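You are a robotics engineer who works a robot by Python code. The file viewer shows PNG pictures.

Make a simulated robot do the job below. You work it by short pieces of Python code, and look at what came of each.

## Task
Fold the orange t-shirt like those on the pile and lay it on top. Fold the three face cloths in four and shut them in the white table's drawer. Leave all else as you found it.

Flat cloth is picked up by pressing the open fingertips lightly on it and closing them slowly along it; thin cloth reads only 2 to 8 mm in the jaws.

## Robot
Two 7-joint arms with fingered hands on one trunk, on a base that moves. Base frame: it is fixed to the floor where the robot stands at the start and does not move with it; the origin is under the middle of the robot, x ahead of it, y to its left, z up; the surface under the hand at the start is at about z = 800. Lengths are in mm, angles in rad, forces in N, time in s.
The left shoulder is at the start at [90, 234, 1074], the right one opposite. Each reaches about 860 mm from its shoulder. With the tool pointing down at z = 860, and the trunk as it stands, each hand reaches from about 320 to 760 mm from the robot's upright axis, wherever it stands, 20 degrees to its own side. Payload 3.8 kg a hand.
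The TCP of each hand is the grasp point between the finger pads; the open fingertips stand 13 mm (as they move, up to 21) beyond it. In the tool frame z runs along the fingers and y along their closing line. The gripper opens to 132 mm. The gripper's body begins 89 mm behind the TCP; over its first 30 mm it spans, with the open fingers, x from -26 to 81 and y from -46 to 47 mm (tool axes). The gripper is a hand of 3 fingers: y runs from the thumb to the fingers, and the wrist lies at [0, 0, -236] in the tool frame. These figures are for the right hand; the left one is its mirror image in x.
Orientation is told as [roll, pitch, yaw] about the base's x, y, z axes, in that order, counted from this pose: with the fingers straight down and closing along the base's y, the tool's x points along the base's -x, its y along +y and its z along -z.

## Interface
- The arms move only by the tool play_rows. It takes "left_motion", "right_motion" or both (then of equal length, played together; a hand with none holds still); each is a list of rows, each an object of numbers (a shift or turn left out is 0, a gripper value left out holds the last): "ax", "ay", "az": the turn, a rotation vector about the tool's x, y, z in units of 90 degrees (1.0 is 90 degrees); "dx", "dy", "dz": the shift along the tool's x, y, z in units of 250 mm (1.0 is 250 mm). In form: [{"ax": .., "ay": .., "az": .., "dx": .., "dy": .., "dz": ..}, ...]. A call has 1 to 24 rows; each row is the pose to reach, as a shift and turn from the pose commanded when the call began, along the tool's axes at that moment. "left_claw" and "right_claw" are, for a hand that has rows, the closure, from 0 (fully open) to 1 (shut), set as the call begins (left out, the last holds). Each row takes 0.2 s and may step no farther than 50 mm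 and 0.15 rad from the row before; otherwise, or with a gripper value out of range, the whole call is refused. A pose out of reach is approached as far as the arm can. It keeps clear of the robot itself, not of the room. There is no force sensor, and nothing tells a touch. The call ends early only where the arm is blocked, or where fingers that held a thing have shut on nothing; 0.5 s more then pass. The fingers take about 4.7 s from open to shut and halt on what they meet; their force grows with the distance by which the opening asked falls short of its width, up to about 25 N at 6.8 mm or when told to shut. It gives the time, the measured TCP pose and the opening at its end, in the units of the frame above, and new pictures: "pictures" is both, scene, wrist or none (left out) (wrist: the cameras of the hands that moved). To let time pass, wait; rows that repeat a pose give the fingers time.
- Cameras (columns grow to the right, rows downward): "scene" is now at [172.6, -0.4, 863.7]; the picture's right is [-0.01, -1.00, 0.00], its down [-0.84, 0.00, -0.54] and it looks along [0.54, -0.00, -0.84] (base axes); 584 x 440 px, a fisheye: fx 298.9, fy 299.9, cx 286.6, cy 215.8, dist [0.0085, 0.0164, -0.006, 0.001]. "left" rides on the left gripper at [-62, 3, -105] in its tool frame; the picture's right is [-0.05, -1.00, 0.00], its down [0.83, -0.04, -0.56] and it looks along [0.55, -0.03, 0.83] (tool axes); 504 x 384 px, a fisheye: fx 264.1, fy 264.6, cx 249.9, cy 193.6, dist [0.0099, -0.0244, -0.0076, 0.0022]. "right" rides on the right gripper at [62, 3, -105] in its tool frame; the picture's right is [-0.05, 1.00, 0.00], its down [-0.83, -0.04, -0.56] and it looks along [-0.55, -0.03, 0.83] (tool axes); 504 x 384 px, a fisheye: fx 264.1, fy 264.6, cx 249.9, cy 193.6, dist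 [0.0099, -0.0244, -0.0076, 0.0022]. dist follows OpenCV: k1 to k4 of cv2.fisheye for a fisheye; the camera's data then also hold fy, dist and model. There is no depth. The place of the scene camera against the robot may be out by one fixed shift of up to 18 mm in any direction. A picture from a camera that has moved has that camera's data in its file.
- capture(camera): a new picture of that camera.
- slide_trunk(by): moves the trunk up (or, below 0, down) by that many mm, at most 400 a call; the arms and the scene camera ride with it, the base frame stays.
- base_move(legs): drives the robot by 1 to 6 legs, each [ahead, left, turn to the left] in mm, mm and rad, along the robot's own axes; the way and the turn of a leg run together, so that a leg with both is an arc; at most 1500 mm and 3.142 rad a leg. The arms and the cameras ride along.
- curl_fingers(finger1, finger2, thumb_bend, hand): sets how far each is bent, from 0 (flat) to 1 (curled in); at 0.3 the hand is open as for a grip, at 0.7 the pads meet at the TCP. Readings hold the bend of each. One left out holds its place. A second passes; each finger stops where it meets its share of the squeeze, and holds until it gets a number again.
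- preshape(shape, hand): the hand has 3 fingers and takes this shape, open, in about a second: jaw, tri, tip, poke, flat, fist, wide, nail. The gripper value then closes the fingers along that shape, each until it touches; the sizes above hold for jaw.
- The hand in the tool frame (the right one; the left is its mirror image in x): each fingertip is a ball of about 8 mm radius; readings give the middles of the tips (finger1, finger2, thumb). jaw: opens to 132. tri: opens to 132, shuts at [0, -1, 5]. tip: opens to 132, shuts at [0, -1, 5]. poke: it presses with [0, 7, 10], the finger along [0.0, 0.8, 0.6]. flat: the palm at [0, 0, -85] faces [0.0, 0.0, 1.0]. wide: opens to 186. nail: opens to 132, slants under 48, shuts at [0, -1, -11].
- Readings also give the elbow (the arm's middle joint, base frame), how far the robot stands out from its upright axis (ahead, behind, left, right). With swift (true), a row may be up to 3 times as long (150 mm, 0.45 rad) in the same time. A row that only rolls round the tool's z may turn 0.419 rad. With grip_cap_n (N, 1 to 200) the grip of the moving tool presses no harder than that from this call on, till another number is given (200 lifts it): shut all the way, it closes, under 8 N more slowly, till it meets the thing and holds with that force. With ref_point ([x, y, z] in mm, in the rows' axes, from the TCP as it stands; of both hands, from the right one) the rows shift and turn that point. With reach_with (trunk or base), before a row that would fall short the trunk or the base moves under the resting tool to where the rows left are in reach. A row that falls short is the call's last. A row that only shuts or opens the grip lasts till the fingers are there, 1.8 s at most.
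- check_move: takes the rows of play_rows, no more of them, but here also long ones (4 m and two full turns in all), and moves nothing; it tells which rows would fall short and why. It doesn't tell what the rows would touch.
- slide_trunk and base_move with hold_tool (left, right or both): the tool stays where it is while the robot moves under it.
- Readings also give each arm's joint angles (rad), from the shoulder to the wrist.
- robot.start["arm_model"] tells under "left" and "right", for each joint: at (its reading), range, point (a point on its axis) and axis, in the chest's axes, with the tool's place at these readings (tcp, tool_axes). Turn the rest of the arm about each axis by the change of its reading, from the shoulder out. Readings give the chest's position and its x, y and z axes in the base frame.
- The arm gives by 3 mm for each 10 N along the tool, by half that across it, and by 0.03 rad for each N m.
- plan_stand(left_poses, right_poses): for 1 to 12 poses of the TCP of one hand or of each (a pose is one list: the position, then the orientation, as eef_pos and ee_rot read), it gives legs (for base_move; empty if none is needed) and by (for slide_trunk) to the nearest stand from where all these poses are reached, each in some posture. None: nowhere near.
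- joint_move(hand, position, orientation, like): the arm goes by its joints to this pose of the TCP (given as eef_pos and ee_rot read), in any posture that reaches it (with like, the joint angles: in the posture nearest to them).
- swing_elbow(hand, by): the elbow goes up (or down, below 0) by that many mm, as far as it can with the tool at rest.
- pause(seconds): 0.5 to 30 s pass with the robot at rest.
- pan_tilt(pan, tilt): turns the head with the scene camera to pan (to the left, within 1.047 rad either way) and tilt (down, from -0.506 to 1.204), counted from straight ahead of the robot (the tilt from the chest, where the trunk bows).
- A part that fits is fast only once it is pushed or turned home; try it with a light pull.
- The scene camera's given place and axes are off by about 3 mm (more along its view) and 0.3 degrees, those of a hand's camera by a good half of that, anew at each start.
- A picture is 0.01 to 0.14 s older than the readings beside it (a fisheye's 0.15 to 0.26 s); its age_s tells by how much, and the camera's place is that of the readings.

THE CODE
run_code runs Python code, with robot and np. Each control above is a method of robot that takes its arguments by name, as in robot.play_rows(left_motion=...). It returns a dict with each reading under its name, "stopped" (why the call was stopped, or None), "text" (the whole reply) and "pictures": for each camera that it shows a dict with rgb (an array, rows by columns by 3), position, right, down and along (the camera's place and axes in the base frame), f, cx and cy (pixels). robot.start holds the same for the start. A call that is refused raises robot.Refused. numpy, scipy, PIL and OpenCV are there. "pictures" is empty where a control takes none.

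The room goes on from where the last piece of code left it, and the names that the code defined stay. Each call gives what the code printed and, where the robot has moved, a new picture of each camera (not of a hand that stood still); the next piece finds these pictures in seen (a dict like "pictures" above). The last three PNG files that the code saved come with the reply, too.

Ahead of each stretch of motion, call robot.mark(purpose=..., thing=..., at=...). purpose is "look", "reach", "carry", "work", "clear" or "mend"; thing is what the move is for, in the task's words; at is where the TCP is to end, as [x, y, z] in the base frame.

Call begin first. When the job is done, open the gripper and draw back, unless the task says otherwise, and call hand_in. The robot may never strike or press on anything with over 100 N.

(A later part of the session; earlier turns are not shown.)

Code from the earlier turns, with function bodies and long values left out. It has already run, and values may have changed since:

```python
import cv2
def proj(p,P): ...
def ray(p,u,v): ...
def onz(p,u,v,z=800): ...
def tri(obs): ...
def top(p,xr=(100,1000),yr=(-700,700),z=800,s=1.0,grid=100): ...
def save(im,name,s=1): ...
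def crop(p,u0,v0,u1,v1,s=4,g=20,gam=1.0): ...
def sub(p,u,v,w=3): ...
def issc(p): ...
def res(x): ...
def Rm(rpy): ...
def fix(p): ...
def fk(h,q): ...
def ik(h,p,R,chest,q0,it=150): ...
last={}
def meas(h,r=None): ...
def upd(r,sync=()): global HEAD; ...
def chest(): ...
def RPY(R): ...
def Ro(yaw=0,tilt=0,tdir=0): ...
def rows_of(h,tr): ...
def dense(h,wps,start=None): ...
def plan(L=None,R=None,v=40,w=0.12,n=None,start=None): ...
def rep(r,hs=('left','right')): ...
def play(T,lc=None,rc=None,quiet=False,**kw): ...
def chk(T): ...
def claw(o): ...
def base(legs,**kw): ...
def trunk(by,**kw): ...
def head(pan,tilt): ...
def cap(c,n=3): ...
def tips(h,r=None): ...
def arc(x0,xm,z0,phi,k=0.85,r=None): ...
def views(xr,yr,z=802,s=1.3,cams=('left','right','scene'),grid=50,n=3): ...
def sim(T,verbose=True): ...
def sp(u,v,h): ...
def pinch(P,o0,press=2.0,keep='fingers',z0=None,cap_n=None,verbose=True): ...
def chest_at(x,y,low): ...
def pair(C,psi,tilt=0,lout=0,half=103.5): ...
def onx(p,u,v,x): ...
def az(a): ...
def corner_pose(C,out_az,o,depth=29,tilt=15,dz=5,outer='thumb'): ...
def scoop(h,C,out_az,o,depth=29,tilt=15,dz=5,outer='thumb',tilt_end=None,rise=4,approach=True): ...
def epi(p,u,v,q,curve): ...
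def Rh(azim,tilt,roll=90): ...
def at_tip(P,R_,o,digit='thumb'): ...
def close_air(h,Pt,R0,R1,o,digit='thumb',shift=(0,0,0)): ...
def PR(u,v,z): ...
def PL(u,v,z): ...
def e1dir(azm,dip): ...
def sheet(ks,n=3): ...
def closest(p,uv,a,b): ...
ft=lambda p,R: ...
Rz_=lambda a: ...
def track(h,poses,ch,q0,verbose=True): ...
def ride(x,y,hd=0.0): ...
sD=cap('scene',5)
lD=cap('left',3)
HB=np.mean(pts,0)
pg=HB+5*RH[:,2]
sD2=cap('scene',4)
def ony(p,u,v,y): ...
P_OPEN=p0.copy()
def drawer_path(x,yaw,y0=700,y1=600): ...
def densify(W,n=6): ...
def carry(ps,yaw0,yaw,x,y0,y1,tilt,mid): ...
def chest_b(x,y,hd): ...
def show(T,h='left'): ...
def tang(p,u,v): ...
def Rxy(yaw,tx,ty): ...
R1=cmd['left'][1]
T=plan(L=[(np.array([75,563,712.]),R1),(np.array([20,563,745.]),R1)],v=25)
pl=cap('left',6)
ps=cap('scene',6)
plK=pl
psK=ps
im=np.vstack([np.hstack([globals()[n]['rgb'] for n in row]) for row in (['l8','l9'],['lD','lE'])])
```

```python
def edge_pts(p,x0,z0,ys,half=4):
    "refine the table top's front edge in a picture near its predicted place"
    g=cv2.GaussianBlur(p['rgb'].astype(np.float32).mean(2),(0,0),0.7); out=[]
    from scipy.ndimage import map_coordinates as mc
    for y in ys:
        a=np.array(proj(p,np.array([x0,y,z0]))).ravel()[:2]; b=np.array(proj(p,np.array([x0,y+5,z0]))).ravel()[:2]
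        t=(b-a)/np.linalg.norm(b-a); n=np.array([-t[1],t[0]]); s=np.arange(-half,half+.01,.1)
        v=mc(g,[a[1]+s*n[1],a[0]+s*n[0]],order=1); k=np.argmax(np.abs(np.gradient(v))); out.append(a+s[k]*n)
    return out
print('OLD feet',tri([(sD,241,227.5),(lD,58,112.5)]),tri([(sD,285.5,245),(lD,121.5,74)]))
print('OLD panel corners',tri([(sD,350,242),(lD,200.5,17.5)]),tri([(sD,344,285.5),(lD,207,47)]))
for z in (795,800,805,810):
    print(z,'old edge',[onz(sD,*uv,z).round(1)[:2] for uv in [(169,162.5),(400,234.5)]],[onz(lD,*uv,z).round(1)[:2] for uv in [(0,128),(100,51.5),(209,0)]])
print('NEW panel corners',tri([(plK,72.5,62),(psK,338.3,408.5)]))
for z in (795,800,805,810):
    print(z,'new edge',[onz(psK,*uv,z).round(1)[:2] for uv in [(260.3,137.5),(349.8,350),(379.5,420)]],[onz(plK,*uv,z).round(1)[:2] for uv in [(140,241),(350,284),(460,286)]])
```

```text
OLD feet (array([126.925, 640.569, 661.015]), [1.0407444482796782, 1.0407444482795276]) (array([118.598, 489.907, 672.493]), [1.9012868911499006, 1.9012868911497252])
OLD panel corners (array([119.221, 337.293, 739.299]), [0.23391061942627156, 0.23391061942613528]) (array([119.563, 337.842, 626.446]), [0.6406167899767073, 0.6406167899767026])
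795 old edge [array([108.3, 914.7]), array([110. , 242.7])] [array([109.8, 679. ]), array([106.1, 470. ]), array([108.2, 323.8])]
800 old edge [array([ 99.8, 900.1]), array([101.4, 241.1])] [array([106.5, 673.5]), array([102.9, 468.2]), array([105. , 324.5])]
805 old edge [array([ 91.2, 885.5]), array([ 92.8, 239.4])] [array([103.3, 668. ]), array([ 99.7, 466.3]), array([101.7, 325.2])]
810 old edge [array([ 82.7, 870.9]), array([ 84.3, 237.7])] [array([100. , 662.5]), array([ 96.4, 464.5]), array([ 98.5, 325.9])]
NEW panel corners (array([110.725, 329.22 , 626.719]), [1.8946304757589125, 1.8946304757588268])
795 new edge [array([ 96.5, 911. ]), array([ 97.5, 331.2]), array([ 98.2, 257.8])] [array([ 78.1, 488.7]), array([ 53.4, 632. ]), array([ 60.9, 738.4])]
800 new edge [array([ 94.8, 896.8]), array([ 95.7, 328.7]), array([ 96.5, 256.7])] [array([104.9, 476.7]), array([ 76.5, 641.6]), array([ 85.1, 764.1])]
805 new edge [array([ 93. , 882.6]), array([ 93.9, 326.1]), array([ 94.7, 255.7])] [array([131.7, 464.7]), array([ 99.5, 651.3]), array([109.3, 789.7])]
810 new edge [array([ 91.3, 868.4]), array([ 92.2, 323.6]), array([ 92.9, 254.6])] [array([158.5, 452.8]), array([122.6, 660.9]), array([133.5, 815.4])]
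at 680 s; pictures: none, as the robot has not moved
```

```python
robot.mark(purpose='clear',thing="white table's drawer",at=[-70,563,830])
T=plan(L=[(np.array([-70,563,830.]),Rxy(180,38,-20))],v=35); ok=sim(T); print(ok)
if ok and 'every row' in chk(T)['text']:
    r=play(T,lc=0)
ps1=cap('scene')
robot.mark(purpose='look',thing='pile of t-shirts',at=[float(v) for v in meas('left')[0]])
ps=head(-1.0,0.45); ps=cap('scene',5); pr=cap('right',5)
save(ps1['rgb'],'a.png',1.5); save(ps['rgb'],'b.png',2); save(pr['rgb'],'c.png',1.5)
print(last['left_gripper_opening'] if 'left_gripper_opening' in last else [k for k in last if 'open' in k])
```

```text
left err 0.3 margins [1.83 0.71 0.57 0.67 1.96 1.43 1.84] q4 1.75 1.84 elbow z 1163
True
every row is in reach
left fingertips at the last pose, as now bent (base frame): [[-80.0, 524.0, 832.0], [-61.0, 526.0, 847.0], [-63.0, 598.0, 816.0]]
t=681.8 stopped=None
 left: [-69.9 562.8 831.8] err [ 0.1 -0.2  1.8] roterr [-0.2 -0.   0.1] open 131.0 q [ 1.09  1.86 -1.96  1.85  0.05  0.58 -0.22] elbow [-341.1, 543.1, 1257.1]
['left_opening', 'right_opening']
at 684 s; pictures: scene, left, a.png, b.png, c.png
```

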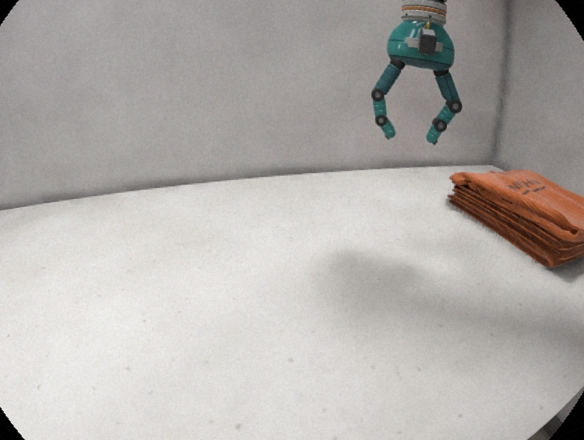

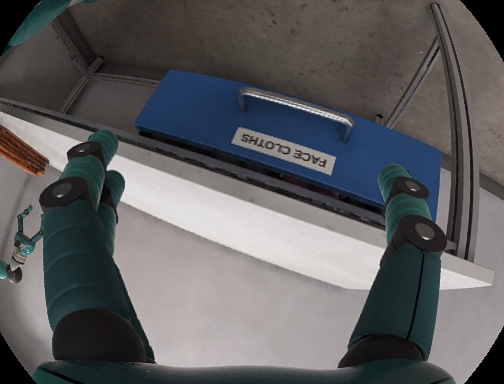

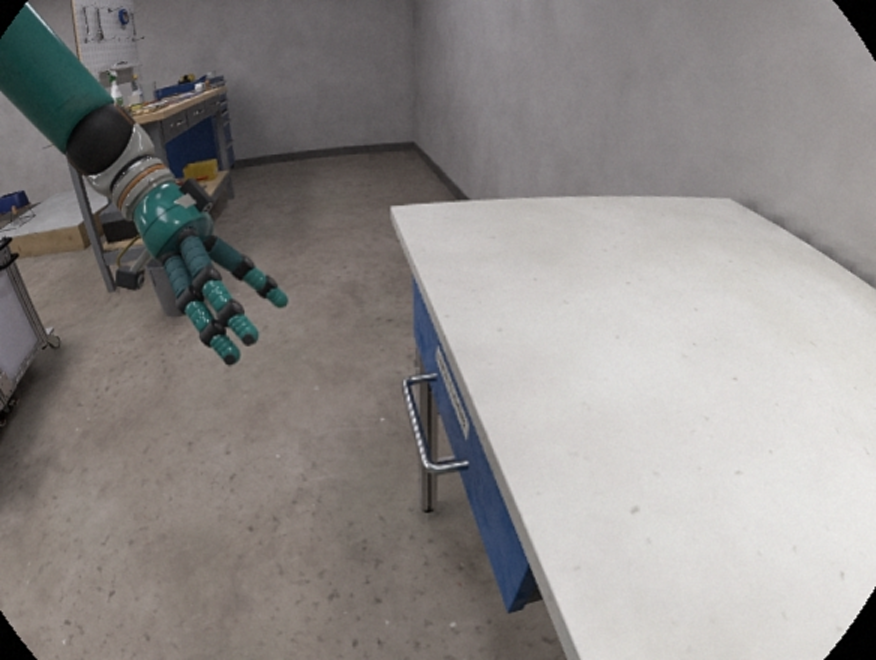

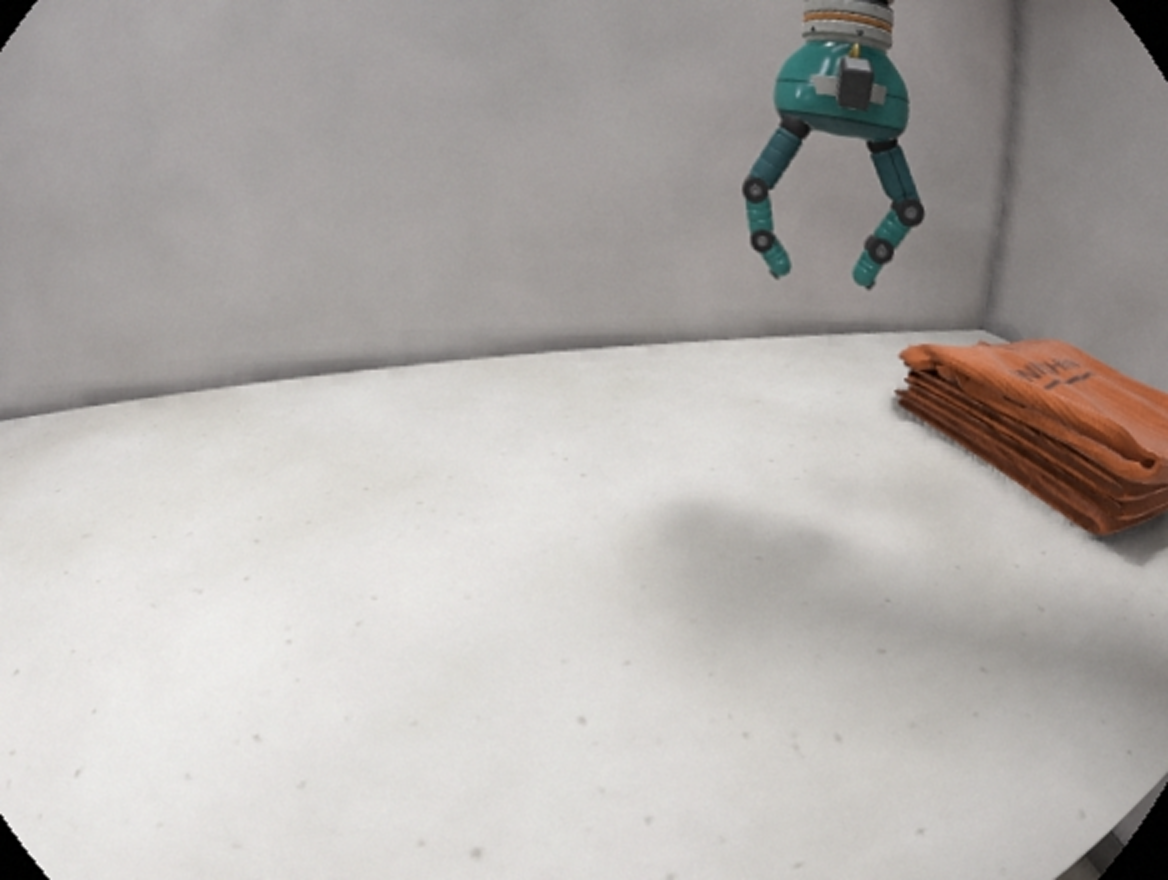

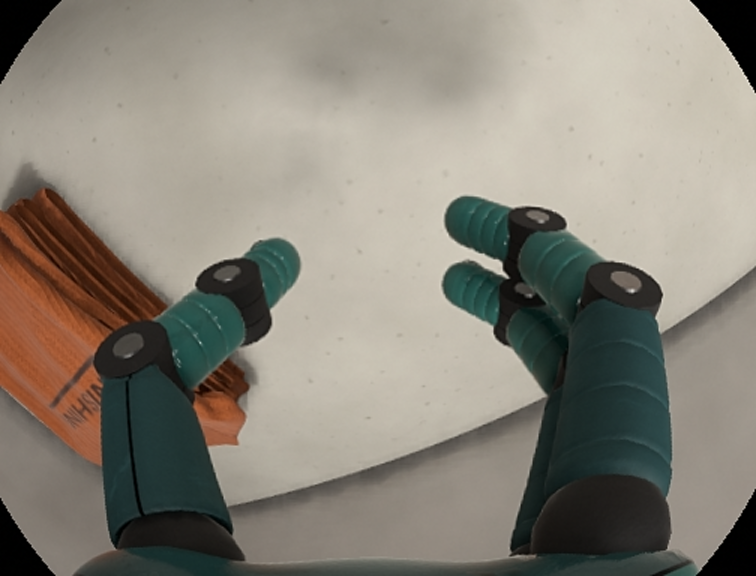

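Request:
hand_in()

```text
Handed in.
```

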